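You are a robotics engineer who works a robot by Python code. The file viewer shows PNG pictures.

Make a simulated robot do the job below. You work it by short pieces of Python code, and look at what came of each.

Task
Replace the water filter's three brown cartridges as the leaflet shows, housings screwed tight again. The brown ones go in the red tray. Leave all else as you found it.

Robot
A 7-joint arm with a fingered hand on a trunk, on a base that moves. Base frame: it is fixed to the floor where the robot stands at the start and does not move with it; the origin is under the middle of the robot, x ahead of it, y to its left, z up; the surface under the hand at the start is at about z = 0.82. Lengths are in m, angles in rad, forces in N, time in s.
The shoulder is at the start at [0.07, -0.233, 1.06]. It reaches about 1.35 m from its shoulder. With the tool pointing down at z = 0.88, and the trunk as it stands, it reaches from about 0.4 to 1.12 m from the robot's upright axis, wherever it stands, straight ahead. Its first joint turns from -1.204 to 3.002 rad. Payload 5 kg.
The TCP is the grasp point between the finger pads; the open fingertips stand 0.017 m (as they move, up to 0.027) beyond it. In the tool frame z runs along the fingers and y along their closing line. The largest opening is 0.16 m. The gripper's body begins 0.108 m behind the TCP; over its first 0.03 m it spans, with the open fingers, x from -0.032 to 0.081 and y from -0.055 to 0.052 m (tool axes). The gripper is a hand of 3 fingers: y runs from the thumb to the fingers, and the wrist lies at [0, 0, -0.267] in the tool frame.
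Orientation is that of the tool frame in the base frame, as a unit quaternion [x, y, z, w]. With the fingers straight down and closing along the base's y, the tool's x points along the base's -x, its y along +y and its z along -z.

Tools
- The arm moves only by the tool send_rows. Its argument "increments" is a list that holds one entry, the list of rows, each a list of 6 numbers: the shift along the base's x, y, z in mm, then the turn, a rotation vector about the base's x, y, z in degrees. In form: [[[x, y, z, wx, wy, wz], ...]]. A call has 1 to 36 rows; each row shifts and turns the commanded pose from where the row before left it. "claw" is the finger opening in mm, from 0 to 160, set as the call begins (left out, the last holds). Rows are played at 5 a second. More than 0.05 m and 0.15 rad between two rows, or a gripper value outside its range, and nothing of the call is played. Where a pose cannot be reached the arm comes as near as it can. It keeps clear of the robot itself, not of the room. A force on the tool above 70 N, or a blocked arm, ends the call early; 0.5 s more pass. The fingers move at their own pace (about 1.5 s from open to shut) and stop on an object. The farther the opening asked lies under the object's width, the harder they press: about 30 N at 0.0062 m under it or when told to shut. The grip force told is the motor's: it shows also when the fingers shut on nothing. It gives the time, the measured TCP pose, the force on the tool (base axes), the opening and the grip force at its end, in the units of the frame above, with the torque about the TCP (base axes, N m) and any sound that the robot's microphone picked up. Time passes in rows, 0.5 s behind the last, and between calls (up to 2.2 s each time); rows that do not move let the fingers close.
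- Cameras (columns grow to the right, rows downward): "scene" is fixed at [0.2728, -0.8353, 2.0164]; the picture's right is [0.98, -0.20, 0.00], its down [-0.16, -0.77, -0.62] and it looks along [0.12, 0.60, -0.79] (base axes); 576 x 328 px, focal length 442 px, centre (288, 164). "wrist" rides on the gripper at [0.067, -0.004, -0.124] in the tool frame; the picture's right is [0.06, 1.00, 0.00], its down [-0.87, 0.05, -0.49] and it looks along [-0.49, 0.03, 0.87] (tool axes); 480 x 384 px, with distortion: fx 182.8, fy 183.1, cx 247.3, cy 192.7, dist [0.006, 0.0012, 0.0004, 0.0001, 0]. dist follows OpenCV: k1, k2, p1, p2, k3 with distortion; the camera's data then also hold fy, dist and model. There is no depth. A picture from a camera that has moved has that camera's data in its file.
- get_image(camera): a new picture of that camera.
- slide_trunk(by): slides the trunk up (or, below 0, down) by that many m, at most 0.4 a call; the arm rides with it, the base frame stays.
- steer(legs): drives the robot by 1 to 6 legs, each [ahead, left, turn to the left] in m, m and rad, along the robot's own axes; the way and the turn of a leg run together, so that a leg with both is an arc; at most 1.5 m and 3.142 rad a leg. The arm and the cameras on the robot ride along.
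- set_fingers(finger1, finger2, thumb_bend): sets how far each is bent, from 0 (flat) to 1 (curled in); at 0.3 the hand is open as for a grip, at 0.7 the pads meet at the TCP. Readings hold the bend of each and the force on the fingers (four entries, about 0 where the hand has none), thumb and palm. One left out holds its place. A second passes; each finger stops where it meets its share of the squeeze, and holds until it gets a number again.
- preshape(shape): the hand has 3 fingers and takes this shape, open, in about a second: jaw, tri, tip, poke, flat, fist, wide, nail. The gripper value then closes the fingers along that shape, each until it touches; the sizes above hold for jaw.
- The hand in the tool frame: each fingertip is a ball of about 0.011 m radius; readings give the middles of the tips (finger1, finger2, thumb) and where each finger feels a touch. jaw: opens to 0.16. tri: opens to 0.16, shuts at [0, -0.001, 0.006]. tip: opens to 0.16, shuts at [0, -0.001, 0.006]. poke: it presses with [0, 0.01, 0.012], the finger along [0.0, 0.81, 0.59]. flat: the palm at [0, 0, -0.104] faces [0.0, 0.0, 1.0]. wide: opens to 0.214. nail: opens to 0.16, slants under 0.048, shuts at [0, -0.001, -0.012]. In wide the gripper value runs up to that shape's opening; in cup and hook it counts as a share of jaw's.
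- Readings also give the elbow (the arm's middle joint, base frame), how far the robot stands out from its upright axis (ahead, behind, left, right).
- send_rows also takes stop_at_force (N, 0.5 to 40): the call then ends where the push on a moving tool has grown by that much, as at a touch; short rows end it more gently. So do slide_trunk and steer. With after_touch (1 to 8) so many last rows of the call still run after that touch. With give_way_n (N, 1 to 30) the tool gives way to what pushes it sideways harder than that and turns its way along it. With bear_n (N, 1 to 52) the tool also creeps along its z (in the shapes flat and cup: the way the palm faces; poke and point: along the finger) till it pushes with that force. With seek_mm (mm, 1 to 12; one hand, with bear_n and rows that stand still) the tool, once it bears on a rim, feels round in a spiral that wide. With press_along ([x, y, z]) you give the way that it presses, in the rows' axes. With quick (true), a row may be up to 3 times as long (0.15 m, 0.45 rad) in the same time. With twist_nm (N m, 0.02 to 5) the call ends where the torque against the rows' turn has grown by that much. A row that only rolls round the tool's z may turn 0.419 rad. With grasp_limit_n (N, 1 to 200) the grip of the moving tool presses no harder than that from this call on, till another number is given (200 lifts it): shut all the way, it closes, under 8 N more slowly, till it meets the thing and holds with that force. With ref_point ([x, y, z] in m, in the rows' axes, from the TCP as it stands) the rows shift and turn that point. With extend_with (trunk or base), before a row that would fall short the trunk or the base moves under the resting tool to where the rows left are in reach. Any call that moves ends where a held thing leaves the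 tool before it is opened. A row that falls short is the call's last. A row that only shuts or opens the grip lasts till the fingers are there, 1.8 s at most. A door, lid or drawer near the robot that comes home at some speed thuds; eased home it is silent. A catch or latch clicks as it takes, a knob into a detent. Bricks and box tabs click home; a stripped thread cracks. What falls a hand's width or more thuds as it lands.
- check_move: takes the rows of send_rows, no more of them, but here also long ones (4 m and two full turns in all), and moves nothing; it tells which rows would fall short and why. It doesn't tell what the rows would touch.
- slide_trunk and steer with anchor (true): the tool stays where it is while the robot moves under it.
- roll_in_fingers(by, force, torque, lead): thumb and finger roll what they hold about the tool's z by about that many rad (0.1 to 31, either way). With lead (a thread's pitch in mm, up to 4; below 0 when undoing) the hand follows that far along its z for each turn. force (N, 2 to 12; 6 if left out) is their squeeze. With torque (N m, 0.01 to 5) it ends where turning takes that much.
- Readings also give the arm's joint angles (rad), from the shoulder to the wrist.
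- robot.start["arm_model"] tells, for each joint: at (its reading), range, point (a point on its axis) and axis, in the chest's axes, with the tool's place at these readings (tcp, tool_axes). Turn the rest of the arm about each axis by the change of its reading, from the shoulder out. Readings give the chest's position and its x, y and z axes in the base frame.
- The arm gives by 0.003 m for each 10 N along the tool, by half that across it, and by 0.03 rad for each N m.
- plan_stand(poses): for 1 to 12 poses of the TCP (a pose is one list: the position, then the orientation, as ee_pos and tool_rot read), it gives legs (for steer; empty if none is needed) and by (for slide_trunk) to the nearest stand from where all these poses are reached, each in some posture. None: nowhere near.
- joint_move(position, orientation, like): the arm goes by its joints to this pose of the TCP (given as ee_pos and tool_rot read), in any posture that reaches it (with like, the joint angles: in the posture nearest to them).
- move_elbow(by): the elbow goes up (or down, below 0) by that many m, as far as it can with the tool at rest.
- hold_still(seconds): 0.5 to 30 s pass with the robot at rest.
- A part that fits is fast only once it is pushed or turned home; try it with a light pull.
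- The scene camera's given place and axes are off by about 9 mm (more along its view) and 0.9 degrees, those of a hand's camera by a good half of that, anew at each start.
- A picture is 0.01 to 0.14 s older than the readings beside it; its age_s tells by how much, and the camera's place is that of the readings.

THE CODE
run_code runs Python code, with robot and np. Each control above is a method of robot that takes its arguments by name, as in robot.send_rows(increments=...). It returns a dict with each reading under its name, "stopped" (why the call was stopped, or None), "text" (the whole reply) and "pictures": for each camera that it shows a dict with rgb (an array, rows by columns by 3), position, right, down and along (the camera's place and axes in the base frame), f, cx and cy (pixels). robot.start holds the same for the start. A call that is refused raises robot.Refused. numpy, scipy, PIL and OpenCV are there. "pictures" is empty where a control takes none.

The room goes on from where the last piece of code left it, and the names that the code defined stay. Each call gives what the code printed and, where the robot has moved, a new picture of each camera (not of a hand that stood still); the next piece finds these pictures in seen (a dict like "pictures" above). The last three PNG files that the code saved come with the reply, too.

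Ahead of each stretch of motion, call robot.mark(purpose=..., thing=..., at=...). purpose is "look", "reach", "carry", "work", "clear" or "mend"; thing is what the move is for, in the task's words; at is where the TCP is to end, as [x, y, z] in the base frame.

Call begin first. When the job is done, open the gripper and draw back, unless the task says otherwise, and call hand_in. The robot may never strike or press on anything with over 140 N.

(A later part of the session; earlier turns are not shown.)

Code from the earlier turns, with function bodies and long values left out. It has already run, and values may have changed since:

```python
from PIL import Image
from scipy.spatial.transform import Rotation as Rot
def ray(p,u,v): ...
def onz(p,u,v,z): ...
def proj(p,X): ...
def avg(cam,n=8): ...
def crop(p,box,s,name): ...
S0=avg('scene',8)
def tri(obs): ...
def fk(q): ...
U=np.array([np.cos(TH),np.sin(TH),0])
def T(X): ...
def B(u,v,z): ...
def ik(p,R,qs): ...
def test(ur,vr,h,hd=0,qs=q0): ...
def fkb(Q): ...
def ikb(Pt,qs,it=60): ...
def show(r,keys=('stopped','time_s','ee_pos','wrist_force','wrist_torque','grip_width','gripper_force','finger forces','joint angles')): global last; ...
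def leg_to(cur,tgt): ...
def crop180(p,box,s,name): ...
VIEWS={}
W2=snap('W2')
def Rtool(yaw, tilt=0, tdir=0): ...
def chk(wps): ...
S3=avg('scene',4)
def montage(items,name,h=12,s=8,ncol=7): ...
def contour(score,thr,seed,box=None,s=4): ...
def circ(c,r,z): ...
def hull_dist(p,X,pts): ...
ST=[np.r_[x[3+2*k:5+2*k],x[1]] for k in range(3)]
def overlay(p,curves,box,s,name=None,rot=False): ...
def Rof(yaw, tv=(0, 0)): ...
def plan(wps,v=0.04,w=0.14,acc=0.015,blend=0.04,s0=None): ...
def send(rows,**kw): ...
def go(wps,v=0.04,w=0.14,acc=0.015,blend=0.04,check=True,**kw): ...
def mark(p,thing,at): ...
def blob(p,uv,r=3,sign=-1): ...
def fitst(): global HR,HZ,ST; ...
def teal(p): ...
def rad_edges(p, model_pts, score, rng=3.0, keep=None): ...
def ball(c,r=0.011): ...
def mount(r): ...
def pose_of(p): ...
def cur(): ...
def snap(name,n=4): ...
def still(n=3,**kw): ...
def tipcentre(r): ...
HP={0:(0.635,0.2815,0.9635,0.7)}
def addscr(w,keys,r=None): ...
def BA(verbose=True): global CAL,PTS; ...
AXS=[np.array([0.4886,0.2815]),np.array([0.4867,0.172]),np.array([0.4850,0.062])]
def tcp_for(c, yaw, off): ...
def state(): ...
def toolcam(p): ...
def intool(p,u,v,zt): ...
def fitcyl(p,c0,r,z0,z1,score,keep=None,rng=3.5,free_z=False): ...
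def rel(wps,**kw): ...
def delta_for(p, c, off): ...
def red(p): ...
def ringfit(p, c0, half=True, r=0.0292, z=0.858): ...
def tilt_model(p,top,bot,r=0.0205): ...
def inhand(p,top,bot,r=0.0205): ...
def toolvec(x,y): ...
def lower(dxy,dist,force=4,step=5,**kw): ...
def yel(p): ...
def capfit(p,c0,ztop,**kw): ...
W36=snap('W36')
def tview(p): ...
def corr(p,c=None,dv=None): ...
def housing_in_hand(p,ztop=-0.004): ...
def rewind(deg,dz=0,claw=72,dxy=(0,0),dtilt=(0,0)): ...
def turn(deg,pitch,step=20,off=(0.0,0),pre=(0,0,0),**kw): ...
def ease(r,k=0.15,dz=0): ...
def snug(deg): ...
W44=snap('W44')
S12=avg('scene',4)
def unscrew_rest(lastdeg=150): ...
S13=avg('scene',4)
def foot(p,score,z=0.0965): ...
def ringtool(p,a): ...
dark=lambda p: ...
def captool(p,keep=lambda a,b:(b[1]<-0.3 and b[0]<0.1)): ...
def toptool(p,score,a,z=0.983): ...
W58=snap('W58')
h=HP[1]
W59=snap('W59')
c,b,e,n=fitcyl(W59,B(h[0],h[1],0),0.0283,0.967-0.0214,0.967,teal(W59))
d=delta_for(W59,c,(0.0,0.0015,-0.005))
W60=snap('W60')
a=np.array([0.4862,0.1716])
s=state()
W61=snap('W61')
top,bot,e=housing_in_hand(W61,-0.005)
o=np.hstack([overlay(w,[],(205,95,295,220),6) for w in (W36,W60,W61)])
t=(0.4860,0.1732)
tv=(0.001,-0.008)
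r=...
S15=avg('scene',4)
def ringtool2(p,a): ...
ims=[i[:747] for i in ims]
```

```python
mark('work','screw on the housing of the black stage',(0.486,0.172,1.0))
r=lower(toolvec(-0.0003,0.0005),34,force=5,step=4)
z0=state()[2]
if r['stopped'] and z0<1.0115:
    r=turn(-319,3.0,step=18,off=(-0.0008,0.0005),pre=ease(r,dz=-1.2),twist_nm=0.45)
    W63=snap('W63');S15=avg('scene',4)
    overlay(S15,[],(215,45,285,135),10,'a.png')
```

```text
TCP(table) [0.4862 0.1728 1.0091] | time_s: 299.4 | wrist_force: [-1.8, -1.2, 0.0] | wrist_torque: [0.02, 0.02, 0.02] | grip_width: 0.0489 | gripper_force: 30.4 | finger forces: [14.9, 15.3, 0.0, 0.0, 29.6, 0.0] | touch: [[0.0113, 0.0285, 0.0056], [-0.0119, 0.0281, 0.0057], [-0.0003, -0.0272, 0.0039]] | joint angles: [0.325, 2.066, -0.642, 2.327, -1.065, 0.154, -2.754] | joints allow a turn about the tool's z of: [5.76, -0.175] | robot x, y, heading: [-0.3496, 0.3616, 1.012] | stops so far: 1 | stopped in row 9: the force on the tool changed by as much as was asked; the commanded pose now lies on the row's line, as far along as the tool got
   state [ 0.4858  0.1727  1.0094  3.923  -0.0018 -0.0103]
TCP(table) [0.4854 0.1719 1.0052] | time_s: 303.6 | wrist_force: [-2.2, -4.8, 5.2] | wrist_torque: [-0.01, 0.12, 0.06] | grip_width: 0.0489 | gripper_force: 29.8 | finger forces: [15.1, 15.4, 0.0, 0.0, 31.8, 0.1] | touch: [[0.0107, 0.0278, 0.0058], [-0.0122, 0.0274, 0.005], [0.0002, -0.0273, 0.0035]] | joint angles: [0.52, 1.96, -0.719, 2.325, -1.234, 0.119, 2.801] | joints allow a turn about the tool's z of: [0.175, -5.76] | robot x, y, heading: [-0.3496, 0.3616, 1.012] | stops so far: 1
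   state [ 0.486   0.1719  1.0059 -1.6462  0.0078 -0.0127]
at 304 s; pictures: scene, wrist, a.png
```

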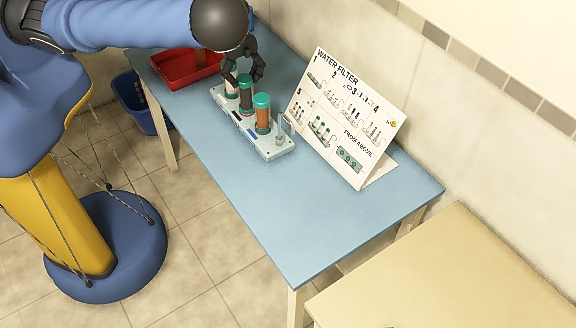

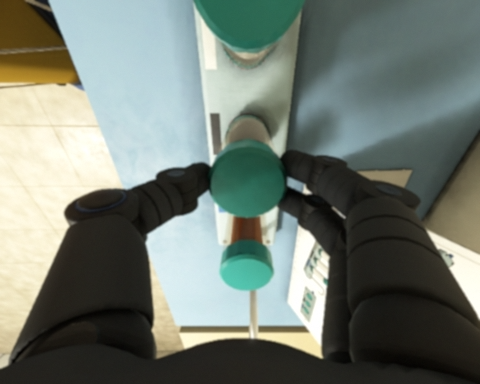

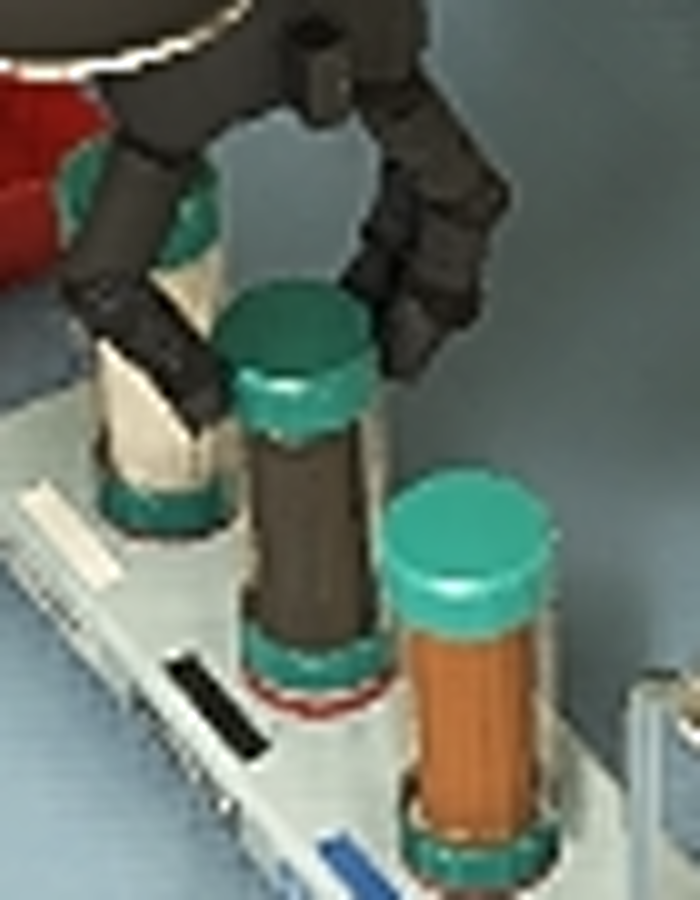

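```python
def screw_rest(first_fix):
    r=rewind(319,dz=0.0022,**first_fix)
    r=still(1,claw=38)
    r=turn(-320,3.0,pre=ease(r,dz=-0.4),twist_nm=0.4)
    if r['stopped']: return r
    r=rewind(320,dz=0.0006)
    r=still(1,claw=38)
    r=turn(-320,3.0,pre=ease(r,dz=-0.2),twist_nm=0.4)
    if r['stopped']: return r
    r=rewind(190,dz=0.0005)
    r=still(1,claw=38);e=ease(r)
    st=[6,14,18,18,18,16,14,10,8,6]+[4]*14
    rows=[[0,0,-a/120,0,0,-a] for a in st];rows[0][0],rows[0][1]=e[0],e[1]
    return send([[float(x) for x in q] for q in rows],twist_nm=0.5)
r=screw_rest(dict(dxy=(-0.0006,-0.0007),dtilt=(-0.004,0.009)))
```

```text
TCP(table) [0.4878 0.1727 1.0086] | time_s: 307.6 | wrist_force: [0.4, -0.5, -0.5] | wrist_torque: [0.0, 0.02, -0.01] | grip_width: 0.0724 | gripper_force: 0.1 | finger forces: [0.0, 0.0, 0.0, 0.0, 0.0, 0.0] | joint angles: [0.332, 2.068, -0.658, 2.325, -1.052, 0.148, -2.768] | joints allow a turn about the tool's z of: [5.76, -0.175] | robot x, y, heading: [-0.3496, 0.3616, 1.012] | stops so far: 1
   state [ 0.4871  0.1725  1.008   3.9301  0.0023 -0.0018]
TCP(table) [0.486 0.172 1.007] | time_s: 308.8 | wrist_force: [-2.6, 0.6, 0.1] | mean force: [-1.16, 0.33, 0.31] | wrist_torque: [-0.02, -0.02, 0.02] | grip_width: 0.0499 | gripper_force: 30.5 | finger forces: [13.6, 12.6, 0.0, 0.0, 28.2, 0.0] | touch: [[0.0138, 0.0281, 0.0059], [-0.0132, 0.0269, 0.0057], [0.0018, -0.0276, 0.0038]] | joint angles: [0.332, 2.066, -0.66, 2.327, -1.052, 0.147, -2.763] | joints allow a turn about the tool's z of: [5.76, -0.175] | robot x, y, heading: [-0.3496, 0.3616, 1.012] | stops so far: 1
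   state [ 0.4857  0.1726  1.007   3.9272  0.002  -0.0027]
TCP(table) [0.4841 0.1712 1.0039] | time_s: 312.6 | wrist_force: [2.2, -2.3, 1.8] | wrist_torque: [0.05, -0.06, 0.04] | grip_width: 0.0496 | gripper_force: 30.3 | finger forces: [15.2, 14.6, 0.0, 0.1, 28.4, 0.1] | touch: [[0.014, 0.0265, 0.0058], [-0.0127, 0.0276, 0.0054], [0.0025, -0.0275, 0.0046]] | joint angles: [0.524, 1.967, -0.735, 2.323, -1.213, 0.12, 2.815] | joints allow a turn about the tool's z of: [0.175, -5.76] | robot x, y, heading: [-0.3496, 0.3616, 1.012] | stops so far: 1
   state [ 0.4849  0.1718  1.0045 -1.6661  0.0057 -0.0001]
TCP(table) [0.4844 0.1727 1.0041] | time_s: 317.5 | wrist_force: [0.3, -0.6, -0.3] | wrist_torque: [0.0, -0.02, 0.01] | grip_width: 0.0719 | gripper_force: 0.1 | finger forces: [0.0, 0.0, 0.0, 0.1, 0.0, 0.1] | joint angles: [0.332, 2.065, -0.658, 2.327, -1.056, 0.147, -2.761] | joints allow a turn about the tool's z of: [5.76, -0.175] | robot x, y, heading: [-0.3496, 0.3616, 1.012] | stops so far: 1
   state [ 0.4846  0.1725  1.0044  3.9255  0.0016 -0.0035]
TCP(table) [0.4867 0.173  1.0027] | time_s: 318.6 | wrist_force: [-1.4, 0.4, 0.1] | mean force: [-0.71, 0.83, 0.07] | wrist_torque: [-0.04, -0.04, -0.03] | grip_width: 0.0498 | gripper_force: 29.9 | finger forces: [13.1, 13.5, 0.0, 0.0, 27.9, 0.1] | touch: [[0.0119, 0.0267, 0.0056], [-0.0117, 0.0291, 0.0059], [-0.0007, -0.0266, 0.0038]] | joint angles: [0.33, 2.061, -0.658, 2.325, -1.058, 0.145, -2.756] | joints allow a turn about the tool's z of: [5.76, -0.175] | robot x, y, heading: [-0.3496, 0.3616, 1.012] | stops so far: 1
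   state [ 0.4861  0.173   1.0031  3.92    0.0003 -0.0015]
TCP(table) [0.4856 0.173  1.0005] | time_s: 322.4 | wrist_force: [-0.3, -1.0, 0.9] | wrist_torque: [0.03, -0.06, 0.06] | grip_width: 0.0488 | gripper_force: 30.0 | finger forces: [14.7, 14.5, 0.1, 0.1, 28.9, 0.0] | touch: [[0.0126, 0.027, 0.0061], [-0.0111, 0.028, 0.0061], [-0.0012, -0.0282, 0.0056]] | joint angles: [0.524, 1.962, -0.738, 2.321, -1.213, 0.119, 2.813] | joints allow a turn about the tool's z of: [0.175, -5.76] | robot x, y, heading: [-0.3496, 0.3616, 1.012] | stops so far: 1
   state [ 0.4851  0.1727  1.001  -1.6652  0.0053 -0.0007]
TCP(table) [0.4851 0.1733 0.9998] | time_s: 326.1 | wrist_force: [0.0, 1.4, 0.1] | wrist_torque: [-0.01, -0.03, -0.01] | grip_width: 0.0718 | gripper_force: 0.0 | finger forces: [0.0, 0.0, 0.0, 0.1, 0.1, 0.0] | joint angles: [0.407, 2.012, -0.682, 2.32, -1.133, 0.143, -0.508] | joints allow a turn about the tool's z of: [3.491, -2.443] | robot x, y, heading: [-0.3496, 0.3616, 1.012] | stops so far: 1
   state [ 0.485   0.1723  1.0002  1.6628 -0.0102  0.0009]
TCP(table) [0.4865 0.1732 0.9997] | time_s: 327.2 | wrist_force: [3.9, 3.1, -0.1] | mean force: [2.4, 1.7, 0.13] | wrist_torque: [0.0, 0.0, 0.05] | grip_width: 0.051 | gripper_force: 30.8 | finger forces: [12.4, 11.4, 0.1, 0.1, 28.6, 0.1] | touch: [[0.0139, 0.027, 0.0047], [-0.0131, 0.0245, 0.0052], [0.0021, -0.0289, 0.0047]] | joint angles: [0.408, 2.012, -0.684, 2.318, -1.131, 0.141, -0.504] | joints allow a turn about the tool's z of: [3.491, -2.443] | robot x, y, heading: [-0.3495, 0.3616, 1.012] | stops so far: 1
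   state [ 0.4864  0.1729  1.0002  1.6599 -0.0082  0.0028]
TCP(table) [0.4873 0.1714 1.0002] | time_s: 330.9 | wrist_force: [2.1, -4.2, 0.6] | wrist_torque: [0.07, -0.09, 0.2] | grip_width: 0.0504 | gripper_force: 29.6 | finger forces: [14.3, 12.4, 0.1, 0.0, 29.1, 0.0] | touch: [[0.0147, 0.0278, 0.0061], [-0.0128, 0.0259, 0.0051], [0.0023, -0.029, 0.0042]] | joint angles: [0.508, 1.976, -0.74, 2.32, -1.189, 0.113, 2.023] | joints allow a turn about the tool's z of: [0.873, -5.061] | robot x, y, heading: [-0.3496, 0.3616, 1.012] | stops so far: 1 | stopped in row 16: the torque grew by the amount asked; the commanded pose is now the measured one
   state [ 0.4879  0.171   1.     -0.8802  0.0095  0.0022]
at 331 s; pictures: scene, wrist
```

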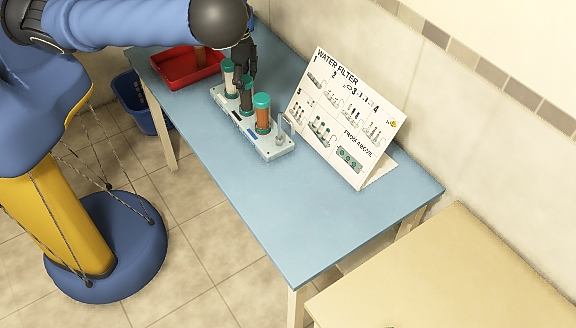

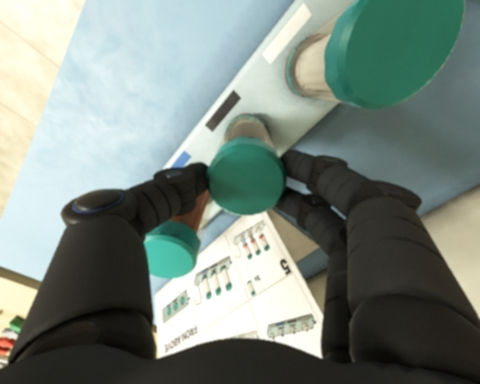

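```python
r=snug(4.5)
W64=snap('W64')
crop(S0,(265,100,305,155),18,'a.png')
crop(W2,(40,10,180,90),8,'b.png')
crop(W44,(190,250,260,345),8,'c.png')
```

```text
TCP(table) [0.4871 0.1712 1.0002] | time_s: 331.7 | wrist_force: [2.0, -2.4, 0.0] | wrist_torque: [0.01, -0.01, 0.92] | grip_width: 0.0504 | gripper_force: 30.4 | finger forces: [15.4, 12.6, 0.1, 0.1, 31.9, 0.0] | touch: [[0.0129, 0.0265, 0.006], [-0.0132, 0.0264, 0.0047], [0.002, -0.0289, 0.0036]] | joint angles: [0.511, 1.976, -0.744, 2.323, -1.185, 0.112, 2.077] | joints allow a turn about the tool's z of: [0.873, -5.061] | robot x, y, heading: [-0.3496, 0.3616, 1.012] | stops so far: 1
   state [ 0.4874  0.1712  1.0001 -0.9332  0.0103  0.0036]
at 332 s; pictures: scene, wrist, a.png, b.png, c.png
```

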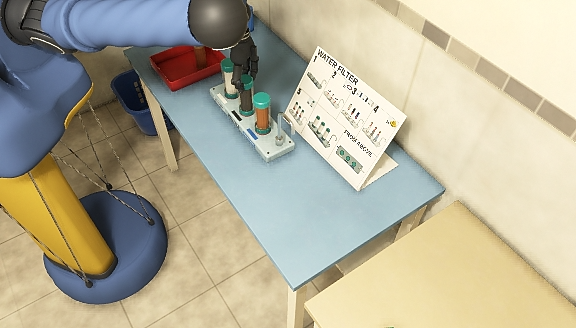

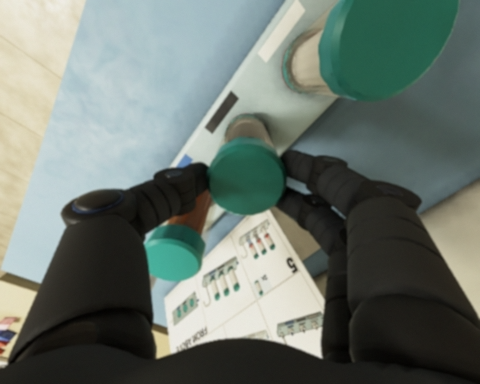

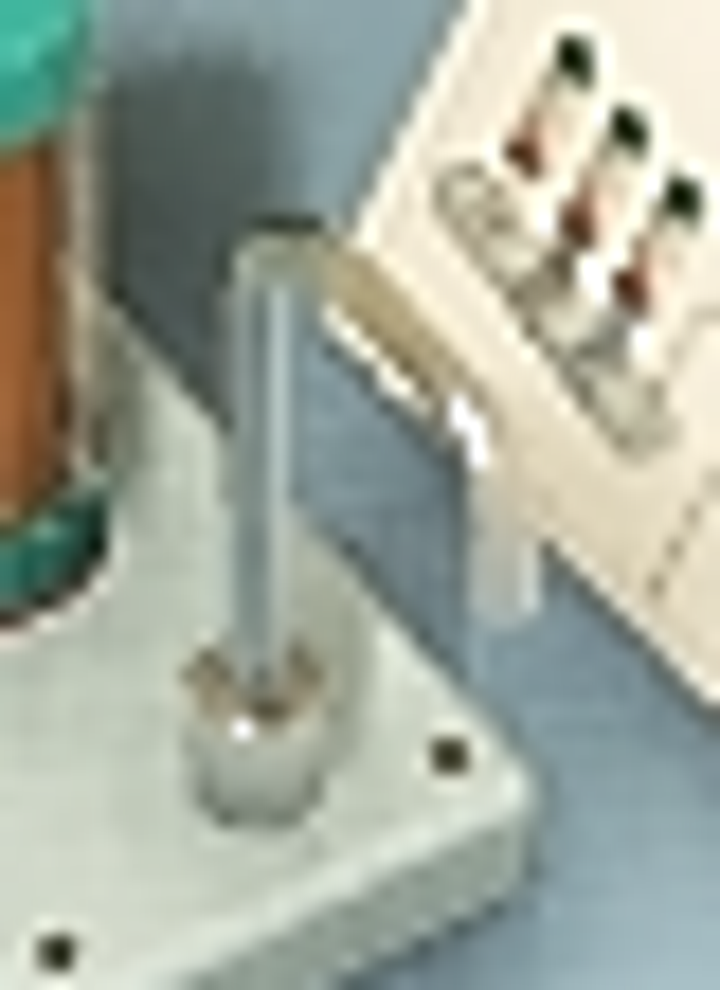

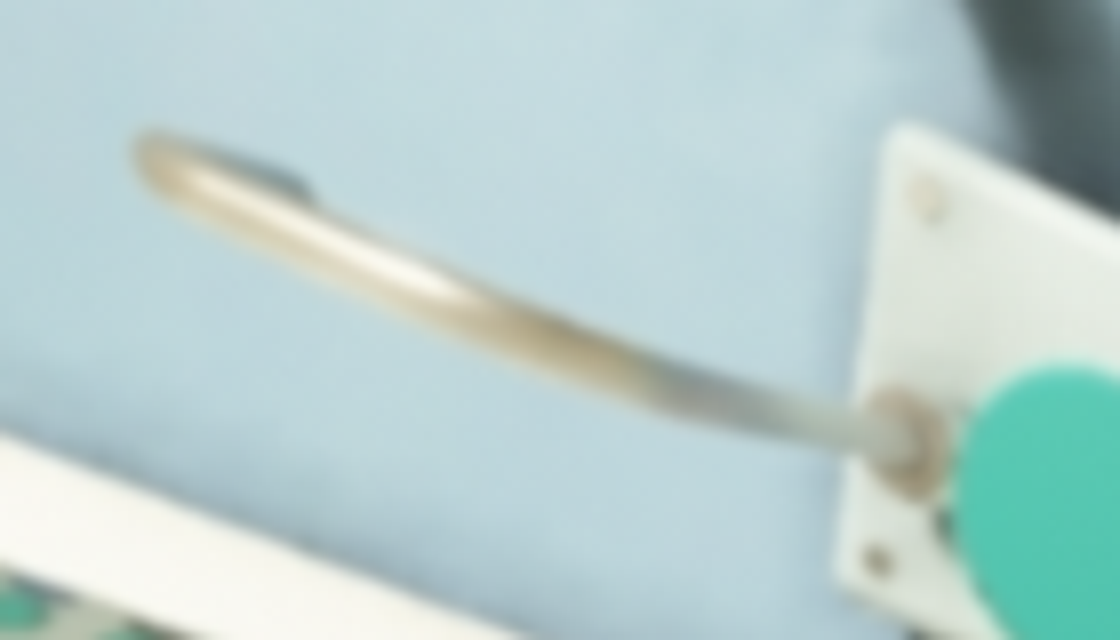

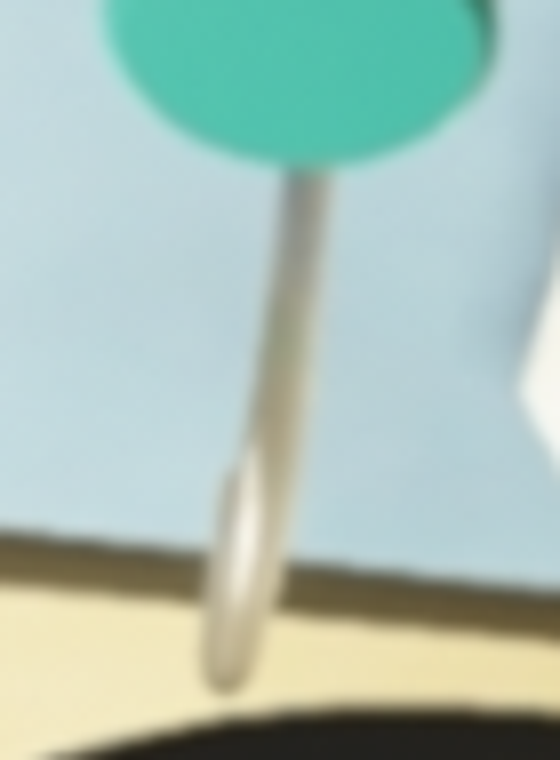

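```python
q=corr(S0);b0=T(onz(q,265+262/18-.5,100+785/18-.5,0.857));print(b0,T(onz(corr(W2),40+905/8-.5,10+440/8-.5,0.88)))
def onu(q,x,y,u0):
    o,d=ray(q,x,y);return T(o+d*(u0-o@U)/(d@U))
for px in [(262,600),(262,400),(262,290),(290,245),(340,280),(400,345),(465,420),(500,500),(505,610)]:
    print(onu(q,265+px[0]/18-.5,100+px[1]/18-.5,b0[0]))
# outer extent of the fingers, from the side view in the scene camera (grip on housing, fingers along u)
for px in [(1035,130),(1120,115),(1235,265),(1535,115),(1500,270),(1415,320)]:
    o,d=ray(corr(S15),215+(px[0]-1080)/9-.5,45+px[1]/9-.5)
print([ (w,T(VIEWS[w]['ee'])) for w in ('W44',)])
overlay(S12,[B(0.4865+y,0.172,1.031+z) for y in np.arange(-0.1,0.101,0.01) for z in np.arange(-0.02,0.11,0.01)],(215,20,280,100),13,'a.png');
```

```text
[ 0.4927 -0.0304  0.857 ] [ 0.4932 -0.03    0.88  ]
[ 0.4927 -0.0314  0.9107]
[ 0.4927 -0.0324  0.9655]
[ 0.4927 -0.0329  0.9943]
[ 0.4927 -0.042   1.0131]
[ 0.4927 -0.0575  1.0171]
[ 0.4927 -0.0759  1.0162]
[ 0.4927 -0.0955  1.0141]
[ 0.4927 -0.1062  1.0032]
[ 0.4927 -0.1083  0.9768]
[('W44', array([0.4871, 0.1725, 1.0326]))]
at 332 s; pictures: a.png
```

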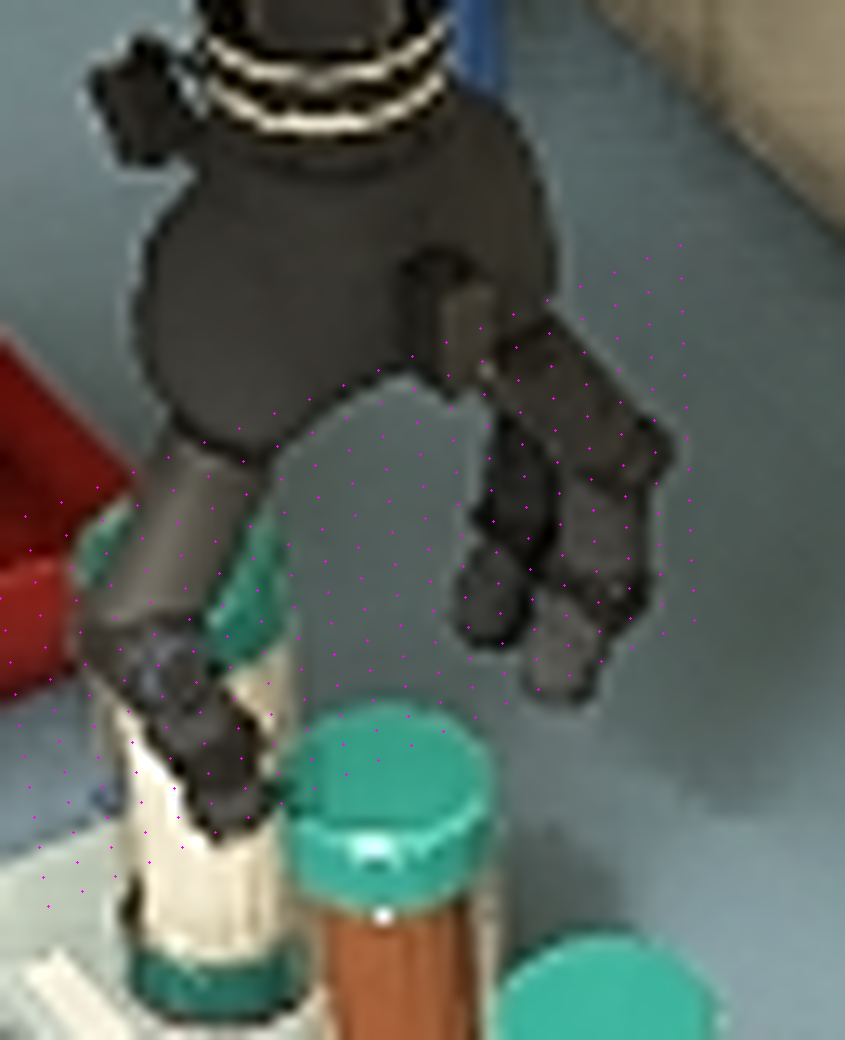

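```python
mark('clear','housing of the black stage',(0.487,0.171,1.04))
r=still(1,claw=74)
a=np.array([0.4846,0.062])
mark('reach','housing of the blue stage',(a[0],a[1],1.002))
r=go([(0.487,0.171,1.05,-1.05),(a[0],a[1],1.055,-1.75),(a[0],a[1],1.03,-1.82)],v=0.03,acc=0.012,blend=0.025)
W65=snap('W65');S16=avg('scene',4)
c,b,e,n=fitcyl(W65,B(*a,0),0.0283,1.0065-0.0214,1.0065,teal(W65));print(T(c),b,e,n,'tool',Rot.from_quat(W65['q']).inv().apply(c-W65['ee']))
overlay(W65,[circ(c,0.0283,1.0065),circ(ST[1],0.0283,1.0065)],(130,0,370,340),3,'a.png')
o=np.hstack([overlay(w,[],(205,40,285,145),9) for w in (S3,S16)]);Image.fromarray(o).save('c.png')
```

```text
TCP(table) [0.487  0.1712 1.0002] | time_s: 332.9 | wrist_force: [0.3, 0.0, 0.7] | mean force: [0.98, -0.83, -0.18] | wrist_torque: [0.05, 0.01, 0.01] | grip_width: 0.0732 | gripper_force: 0.0 | finger forces: [0.1, 0.0, 0.2, 0.0, 0.0, 0.0] | joint angles: [0.511, 1.976, -0.744, 2.321, -1.187, 0.113, 2.107] | joints allow a turn about the tool's z of: [0.873, -5.061] | robot x, y, heading: [-0.3496, 0.3616, 1.012] | stops so far: 1
   state [ 0.4873  0.1701  1.0001 -0.9644  0.0105  0.0013]
TCP(table) [0.4845 0.0624 1.0278] | time_s: 335.4 | wrist_force: [0.0, -0.3, -0.2] | wrist_torque: [0.02, 0.01, 0.03] | grip_width: 0.0733 | gripper_force: 0.0 | finger forces: [0.0, 0.0, 0.0, 0.0, 0.1, 0.0] | joint angles: [0.653, 2.143, -0.963, 2.231, -1.126, 0.215, 2.717] | joints allow a turn about the tool's z of: [0.175, -5.76] | robot x, y, heading: [-0.3496, 0.3616, 1.012] | stops so far: 1
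   state [ 0.4846  0.0626  1.0279 -1.8246 -0.0039 -0.0002]
[0.4841 0.0629 1.0065] -0.02799871031382047 0.4488439666167727 105 tool [-0.     -0.0005  0.0215]
at 335 s; pictures: scene, wrist, a.png, c.png
```

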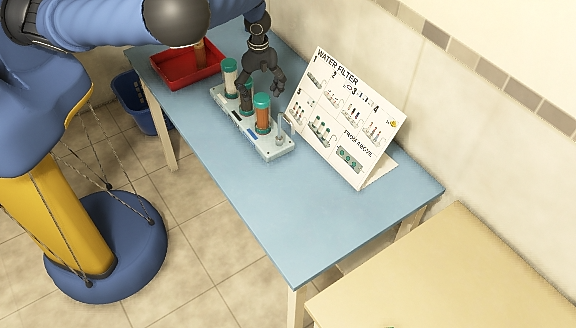

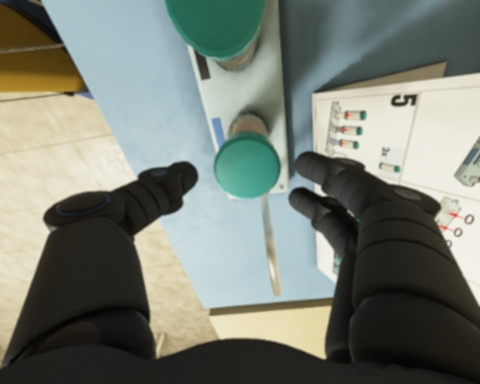

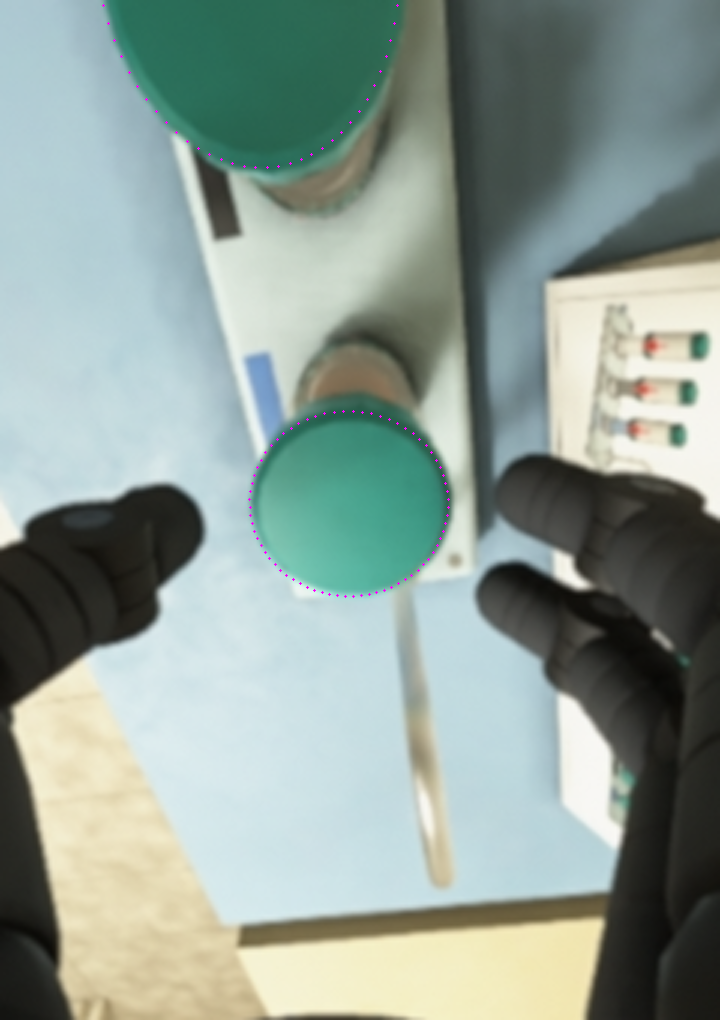

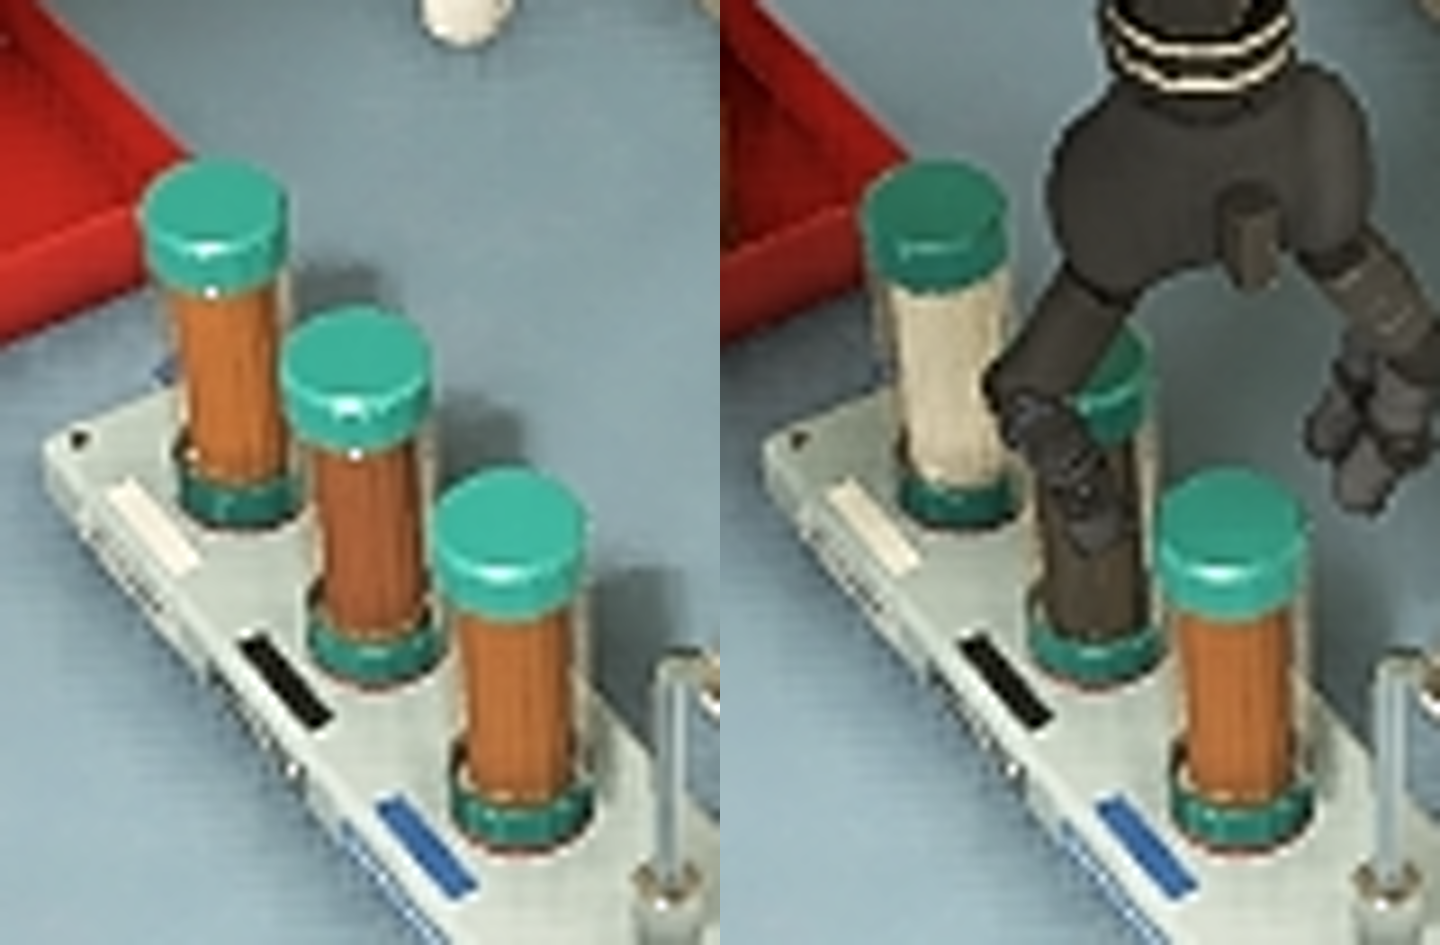

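```python
d=delta_for(W65,c,(0.0,0.0,-0.0045));print(d)
r=rel([np.r_[d,-0.12]],v=0.014,w=0.1,acc=0.006,check=False)
r=still(1,claw=38);print(tipcentre(r))
mark('work','unscrew the housing of the blue stage',(a[0],a[1],1.014))
r=turn(321,3.0,pre=ease(r))
if not r['stopped']:
    for k in range(2):
        r=rewind(-321,claw=70)
        r=still(1,claw=38)
        r=turn(321,3.0,pre=ease(r))
        if r['stopped']: break
    else:
        r=rewind(-290,claw=70)
        r=still(1,claw=38)
        r=turn(155,10.0,pre=ease(r))
```

```text
[-0.0006  0.0001 -0.026 ]
TCP(table) [0.4852 0.0629 1.0035] | time_s: 336.5 | wrist_force: [0.1, 0.0, 0.0] | wrist_torque: [-0.01, 0.03, 0.03] | grip_width: 0.0733 | gripper_force: 0.1 | finger forces: [0.1, 0.1, 0.1, 0.0, 0.1, 0.1] | joint angles: [0.653, 2.115, -1.005, 2.229, -1.103, 0.171, 2.838] | joints allow a turn about the tool's z of: [0.175, -5.934] | robot x, y, heading: [-0.3496, 0.3616, 1.012] | stops so far: 1
   state [ 0.4852  0.0625  1.0034 -1.9413 -0.0038 -0.0018]
TCP(table) [0.483  0.0612 1.0015] | time_s: 337.8 | wrist_force: [-1.9, 0.3, -1.2] | mean force: [-0.88, -0.23, -0.13] | wrist_torque: [0.0, -0.08, 0.08] | grip_width: 0.0494 | gripper_force: 30.5 | finger forces: [13.0, 13.0, 0.0, 0.0, 28.3, 0.1] | touch: [[0.0111, 0.0284, 0.0054], [-0.0123, 0.0268, 0.0053], [0.0015, -0.0263, 0.0044]] | joint angles: [0.654, 2.115, -1.009, 2.231, -1.1, 0.166, 2.836] | joints allow a turn about the tool's z of: [0.175, -5.934] | robot x, y, heading: [-0.3496, 0.3616, 1.012] | stops so far: 1
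   state [ 0.4836  0.0626  1.0027 -1.9395 -0.0005 -0.0013]
(array([0.0013, 0.0011]), np.float64(0.03658328319821546))
TCP(table) [0.4831 0.0633 1.0054] | time_s: 341.8 | wrist_force: [2.7, 0.2, -3.4] | wrist_torque: [0.0, -0.03, -0.04] | grip_width: 0.0485 | gripper_force: 30.0 | finger forces: [14.7, 15.3, 0.1, 0.1, 27.6, 0.0] | touch: [[0.0113, 0.0279, 0.0059], [-0.0125, 0.027, 0.0061], [0.0006, -0.0265, 0.0042]] | joint angles: [0.295, 2.269, -0.925, 2.246, -0.764, 0.215, -2.717] | joints allow a turn about the tool's z of: [5.76, -0.349] | robot x, y, heading: [-0.3496, 0.3616, 1.012] | stops so far: 1
   state [ 0.4841  0.0635  1.0055  3.6649  0.0037 -0.0041]
TCP(table) [0.4832 0.0628 1.0048] | time_s: 346.8 | wrist_force: [0.4, 0.4, 0.2] | wrist_torque: [0.01, 0.0, 0.01] | grip_width: 0.0698 | gripper_force: 0.0 | finger forces: [0.1, 0.0, 0.0, 0.0, 0.0, 0.1] | joint angles: [0.665, 2.119, -1.009, 2.231, -1.105, 0.176, 2.836] | joints allow a turn about the tool's z of: [0.175, -5.934] | robot x, y, heading: [-0.3496, 0.3616, 1.012] | stops so far: 1
   state [ 0.4839  0.0635  1.0059 -1.9413 -0.0018  0.005 ]
TCP(table) [0.4835 0.0642 1.0062] | time_s: 348.4 | wrist_force: [-0.4, -0.6, 0.2] | mean force: [-0.09, -0.03, 0.23] | wrist_torque: [-0.02, -0.13, -0.05] | grip_width: 0.0492 | gripper_force: 30.1 | finger forces: [13.7, 13.7, 0.1, 0.1, 29.1, 0.0] | touch: [[0.0122, 0.0268, 0.0048], [-0.0109, 0.0297, 0.0061], [-0.0014, -0.0273, 0.003]] | joint angles: [0.667, 2.119, -1.009, 2.234, -1.103, 0.171, 2.838] | joints allow a turn about the tool's z of: [0.175, -5.934] | robot x, y, heading: [-0.3496, 0.3616, 1.012] | stops so far: 1
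   state [ 0.4834  0.064   1.0062 -1.9418  0.0014  0.0043]
TCP(table) [0.4845 0.0635 1.0101] | time_s: 352.4 | wrist_force: [3.2, 3.3, -4.1] | wrist_torque: [-0.01, -0.09, -0.03] | grip_width: 0.0481 | gripper_force: 30.0 | finger forces: [15.0, 14.2, 0.0, 0.0, 28.4, 0.1] | touch: [[0.0125, 0.0268, 0.0054], [-0.0114, 0.028, 0.0064], [-0.0002, -0.0269, 0.0032]] | joint angles: [0.3, 2.274, -0.925, 2.248, -0.764, 0.22, -2.717] | joints allow a turn about the tool's z of: [5.76, -0.349] | robot x, y, heading: [-0.3496, 0.3616, 1.012] | stops so far: 1
   state [ 0.4853  0.0631  1.0103  3.667   0.0059 -0.0035]
TCP(table) [0.4833 0.0625 1.0101] | time_s: 358.7 | wrist_force: [0.6, 0.0, 0.4] | wrist_torque: [0.01, 0.0, 0.0] | grip_width: 0.0695 | gripper_force: 0.0 | finger forces: [0.0, 0.1, 0.0, 0.0, 0.0, 0.1] | joint angles: [0.661, 2.122, -0.998, 2.232, -1.11, 0.182, 2.838] | joints allow a turn about the tool's z of: [0.175, -5.934] | robot x, y, heading: [-0.3496, 0.3616, 1.012] | stops so far: 1
   state [ 0.4834  0.0629  1.0101 -1.9431 -0.0023  0.0017]
TCP(table) [0.4841 0.0639 1.0092] | time_s: 360.0 | wrist_force: [0.3, 1.1, 0.2] | mean force: [0.08, 0.11, -0.13] | wrist_torque: [0.01, -0.07, -0.07] | grip_width: 0.0499 | gripper_force: 30.3 | finger forces: [13.8, 14.2, 0.0, 0.1, 27.5, 0.0] | touch: [[0.0129, 0.0274, 0.0063], [-0.0138, 0.028, 0.006], [-0.0019, -0.0266, 0.005]] | joint angles: [0.661, 2.122, -0.998, 2.232, -1.108, 0.18, 2.84] | joints allow a turn about the tool's z of: [0.175, -5.934] | robot x, y, heading: [-0.3496, 0.3616, 1.012] | stops so far: 1
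   state [ 0.4843  0.0638  1.0092 -1.9432  0.0004  0.0023]
TCP(table) [0.4845 0.0633 1.0128] | time_s: 364.0 | wrist_force: [4.5, 2.7, -0.7] | wrist_torque: [-0.04, -0.05, -0.01] | grip_width: 0.0485 | gripper_force: 30.1 | finger forces: [14.8, 14.7, 0.0, 0.0, 27.1, 0.1] | touch: [[0.0136, 0.0269, 0.0061], [-0.0144, 0.0284, 0.0059], [-0.001, -0.0282, 0.0033]] | joint angles: [0.302, 2.279, -0.923, 2.246, -0.764, 0.229, -2.721] | joints allow a turn about the tool's z of: [5.76, -0.349] | robot x, y, heading: [-0.3496, 0.3616, 1.012] | stops so far: 1
   state [ 0.4847  0.0634  1.0132  3.6667  0.0051 -0.0015]
TCP(table) [0.4855 0.0626 1.0132] | time_s: 369.6 | wrist_force: [0.2, -0.6, 0.0] | wrist_torque: [-0.02, 0.0, 0.01] | grip_width: 0.0697 | gripper_force: 0.0 | finger forces: [0.1, 0.1, 0.1, 0.0, 0.0, 0.1] | joint angles: [0.627, 2.14, -0.986, 2.231, -1.077, 0.195, 2.304] | joints allow a turn about the tool's z of: [0.698, -5.411] | robot x, y, heading: [-0.3496, 0.3616, 1.012] | stops so far: 1
   state [ 0.485   0.0628  1.0131 -1.4084 -0.0027  0.0071]
TCP(table) [0.4831 0.063  1.0116] | time_s: 370.8 | wrist_force: [-0.9, -1.3, -0.2] | mean force: [-0.68, -0.19, 0.11] | wrist_torque: [0.0, -0.02, 0.01] | grip_width: 0.0487 | gripper_force: 29.8 | finger forces: [12.9, 14.3, 0.0, 0.0, 28.6, 0.1] | touch: [[0.0108, 0.0293, 0.0066], [-0.0123, 0.0279, 0.0063], [0.0005, -0.0276, 0.0045]] | joint angles: [0.627, 2.14, -0.988, 2.232, -1.075, 0.192, 2.299] | joints allow a turn about the tool's z of: [0.698, -5.411] | robot x, y, heading: [-0.3496, 0.3616, 1.012] | stops so far: 1
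   state [ 0.4831  0.0629  1.0122 -1.4025 -0.0018  0.0073]
TCP(table) [0.4853 0.0616 1.0172] | time_s: 373.0 | wrist_force: [0.5, -0.4, -0.9] | wrist_torque: [0.03, 0.01, -0.03] | grip_width: 0.0484 | gripper_force: 30.4 | finger forces: [14.7, 16.5, 0.0, 0.1, 30.1, 0.0] | touch: [[0.0108, 0.0277, 0.0061], [-0.0119, 0.0273, 0.0061], [0.0006, -0.0273, 0.0037]] | joint angles: [0.457, 2.208, -0.935, 2.238, -0.937, 0.222, -0.386] | joints allow a turn about the tool's z of: [3.316, -2.618] | robot x, y, heading: [-0.3496, 0.3616, 1.012] | stops so far: 1
   state [ 0.4854  0.0627  1.0172  1.3062 -0.004   0.0005]
at 373 s; pictures: scene, wrist
```

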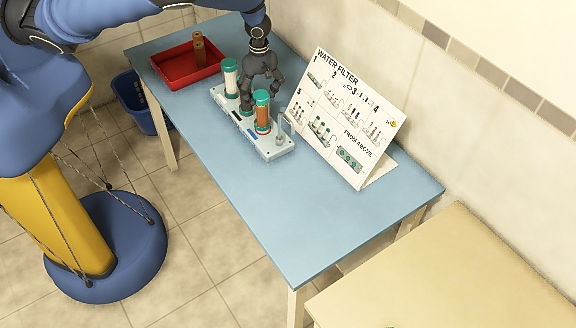

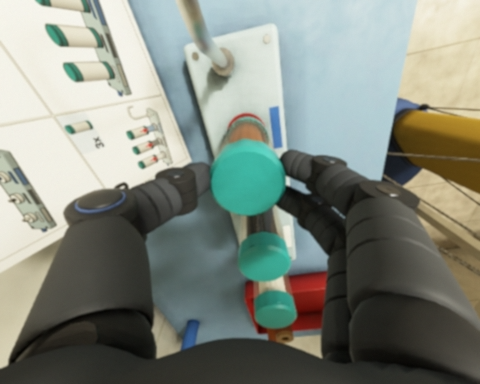

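```python
mark('carry','housing of the blue stage',(0.35,0.0,0.964))
r=send([[0,0,2,0,0,0],[0,0,4,0,0,0],[0,0,5,0,0,0]],stop_at_force=6)
if not r['stopped']:
    s=state()
    r=go([(0.4845,0.0625,1.178,s[3]),(0.35,0.0,1.15,1.3),(0.35,0.0,0.977,1.3)],v=0.033,acc=0.011,blend=[0.02,0.055])
    if r:
        r=lower((0,0),22,force=3,step=4)
        W66=snap('W66');S17=avg('scene',4)
        overlay(S17,[],(205,60,305,190),8,'b.png')
```

```text
TCP(table) [0.4848 0.0617 1.029 ] | time_s: 374.1 | wrist_force: [0.1, 0.7, -1.5] | wrist_torque: [0.01, -0.02, 0.0] | grip_width: 0.0484 | gripper_force: 29.8 | finger forces: [14.5, 16.3, 0.0, 0.0, 30.1, 0.0] | touch: [[0.0112, 0.0276, 0.0063], [-0.0125, 0.0271, 0.0057], [0.0012, -0.0281, 0.0047]] | joint angles: [0.459, 2.222, -0.92, 2.238, -0.948, 0.241, -0.384] | joints allow a turn about the tool's z of: [3.316, -2.618] | robot x, y, heading: [-0.3496, 0.3616, 1.012] | stops so far: 1
   state [ 0.4845  0.0624  1.0288  1.3045 -0.0034 -0.0012]
TCP(table) [0.3491 0.0022 0.9758] | time_s: 378.6 | wrist_force: [-0.2, 0.4, -1.8] | wrist_torque: [0.0, -0.02, 0.0] | grip_width: 0.0484 | gripper_force: 29.9 | finger forces: [14.6, 16.0, 0.1, 0.1, 29.5, 0.1] | touch: [[0.0108, 0.0284, 0.0062], [-0.0123, 0.0271, 0.0062], [0.0014, -0.0287, 0.0039]] | joint angles: [0.942, 2.313, -1.391, 2.391, -1.063, 0.061, -0.56] | joints allow a turn about the tool's z of: [3.491, -2.443] | robot x, y, heading: [-0.3496, 0.3616, 1.012] | stops so far: 1
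   state [0.3489 0.0018 0.9759 1.3025 0.0034 0.0038]
TCP(table) [0.3479 0.0016 0.9642] | time_s: 380.2 | wrist_force: [-0.3, 0.1, 0.1] | wrist_torque: [-0.01, 0.01, -0.02] | grip_width: 0.0482 | gripper_force: 30.1 | finger forces: [15.1, 16.4, 0.1, 0.0, 30.3, 0.0] | touch: [[0.0107, 0.0279, 0.0057], [-0.012, 0.0279, 0.0055], [0.0008, -0.0278, 0.0038]] | joint angles: [0.941, 2.3, -1.417, 2.384, -1.045, 0.04, -0.565] | joints allow a turn about the tool's z of: [3.491, -2.443] | robot x, y, heading: [-0.3496, 0.3616, 1.012] | stops so far: 1 | stopped in row 5: the force on the tool changed by as much as was asked; the commanded pose now lies on the row's line, as far along as the tool got
   state [0.3481 0.0006 0.9646 1.3015 0.0036 0.0031]
at 380 s; pictures: scene, wrist, b.png
```

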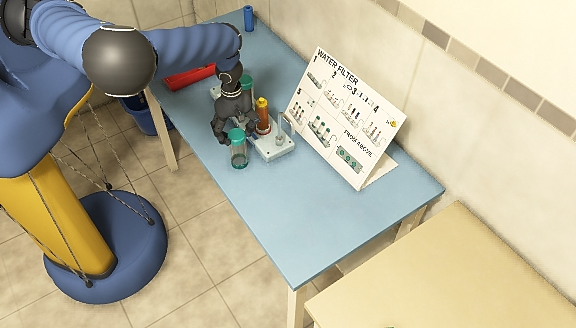

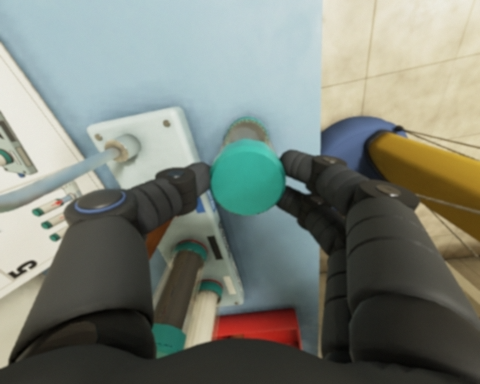

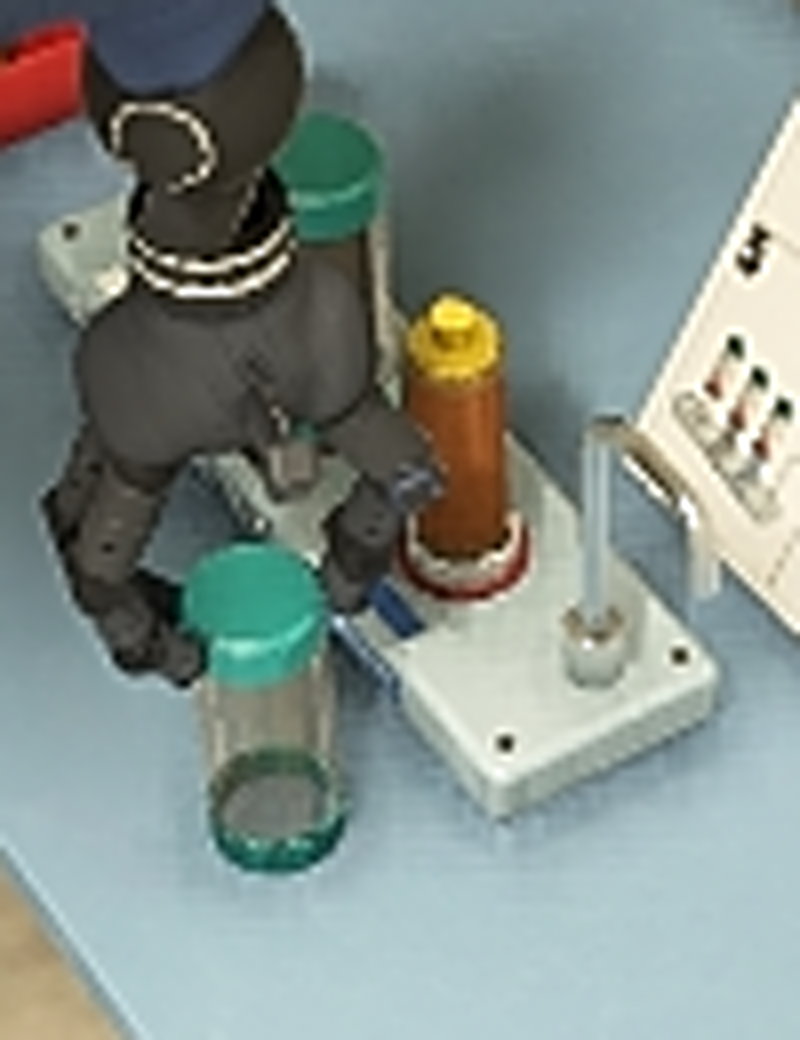

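```python
HP[2]=(0.348,0.001,0.9644,1.3)
mark('clear','housing of the blue stage',(0.348,0.001,1.04))
r=still(1,claw=72)
a=np.array([0.4845,0.0628]);t=tcp_for(a,1.55,(-0.001,0.0025))
mark('reach','brown cartridge of the blue stage',(t[0],t[1],0.967))
r=go([(0.348,0.001,1.055,1.3),(t[0],t[1],1.06,1.55),(t[0],t[1],1.02,1.55)],v=0.035,acc=0.012,blend=0.035)
W67=snap('W67')
c,b,e,n=capfit(W67,B(*a,0),0.986);print(T(c),b,e,n,'tool',Rot.from_quat(W67['q']).inv().apply(c-W67['ee']),ringtool(W67,a))
overlay(W67,[circ(c,0.0192,0.986)],(190,100,310,220),7,'a.png')
for P3 in [(0.405,0.525),(0.415,0.525)]:
    chk([((t[0],t[1],1.14),Rtool(1.55)),((0.48,0.38,1.14),Rtool(0.7)),((P3[0],P3[1],1.06),Rtool(0.3)),((P3[0],P3[1],0.915),Rtool(0.3))])
chk([((0.415,0.525,1.02),Rtool(0.3)),((0.72,0.62,1.02),Rtool(0.0)),((0.788,0.64,1.0),Rtool(0.0)),((0.788,0.64,0.915),Rtool(0.0))]);
```

```text
TCP(table) [0.3479 0.0016 0.9644] | time_s: 381.3 | wrist_force: [-1.0, 0.3, 0.8] | mean force: [0.15, 0.14, 0.15] | wrist_torque: [-0.02, 0.01, -0.01] | grip_width: 0.0716 | gripper_force: 0.0 | finger forces: [0.1, 0.0, 0.1, 0.0, 0.1, 0.1] | joint angles: [0.942, 2.3, -1.417, 2.384, -1.045, 0.04, -0.565] | joints allow a turn about the tool's z of: [3.491, -2.443] | robot x, y, heading: [-0.3496, 0.3616, 1.012] | stops so far: 1
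   state [0.3481 0.0006 0.9649 1.3015 0.0045 0.0028]
TCP(table) [0.4879 0.0605 1.02  ] | time_s: 384.7 | wrist_force: [-0.6, -0.6, 0.2] | wrist_torque: [-0.01, -0.02, 0.0] | grip_width: 0.0716 | gripper_force: 0.0 | finger forces: [0.0, 0.0, 0.0, 0.1, 0.0, 0.1] | joint angles: [0.749, 2.096, -1.007, 2.22, -1.201, 0.183, -0.665] | joints allow a turn about the tool's z of: [3.665, -2.269] | robot x, y, heading: [-0.3496, 0.3616, 1.012] | stops so far: 1
   state [ 0.4869  0.0606  1.0194  1.5476 -0.0008 -0.0019]
[0.4842 0.0615 0.986 ] -0.3748691809243514 0.35254796786538733 65 tool [-0.0009  0.0018  0.0329] (array([-0.0005,  0.0017,  0.1579]), array([0.4842, 0.0609, 0.861 ]), 0.12, 33)
every row is in reach
fingertips at the last pose, as now bent (base frame): [[0.125, 0.669, 0.91], [0.147, 0.689, 0.91], [0.197, 0.607, 0.911]]
every row is in reach
fingertips at the last pose, as now bent (base frame): [[0.134, 0.673, 0.91], [0.156, 0.693, 0.91], [0.206, 0.611, 0.911]]
every row is in reach
fingertips at the last pose, as now bent (base frame): [[0.441, 0.937, 0.91], [0.468, 0.95, 0.91], [0.491, 0.857, 0.911]]
at 385 s; pictures: scene, wrist, a.png
```

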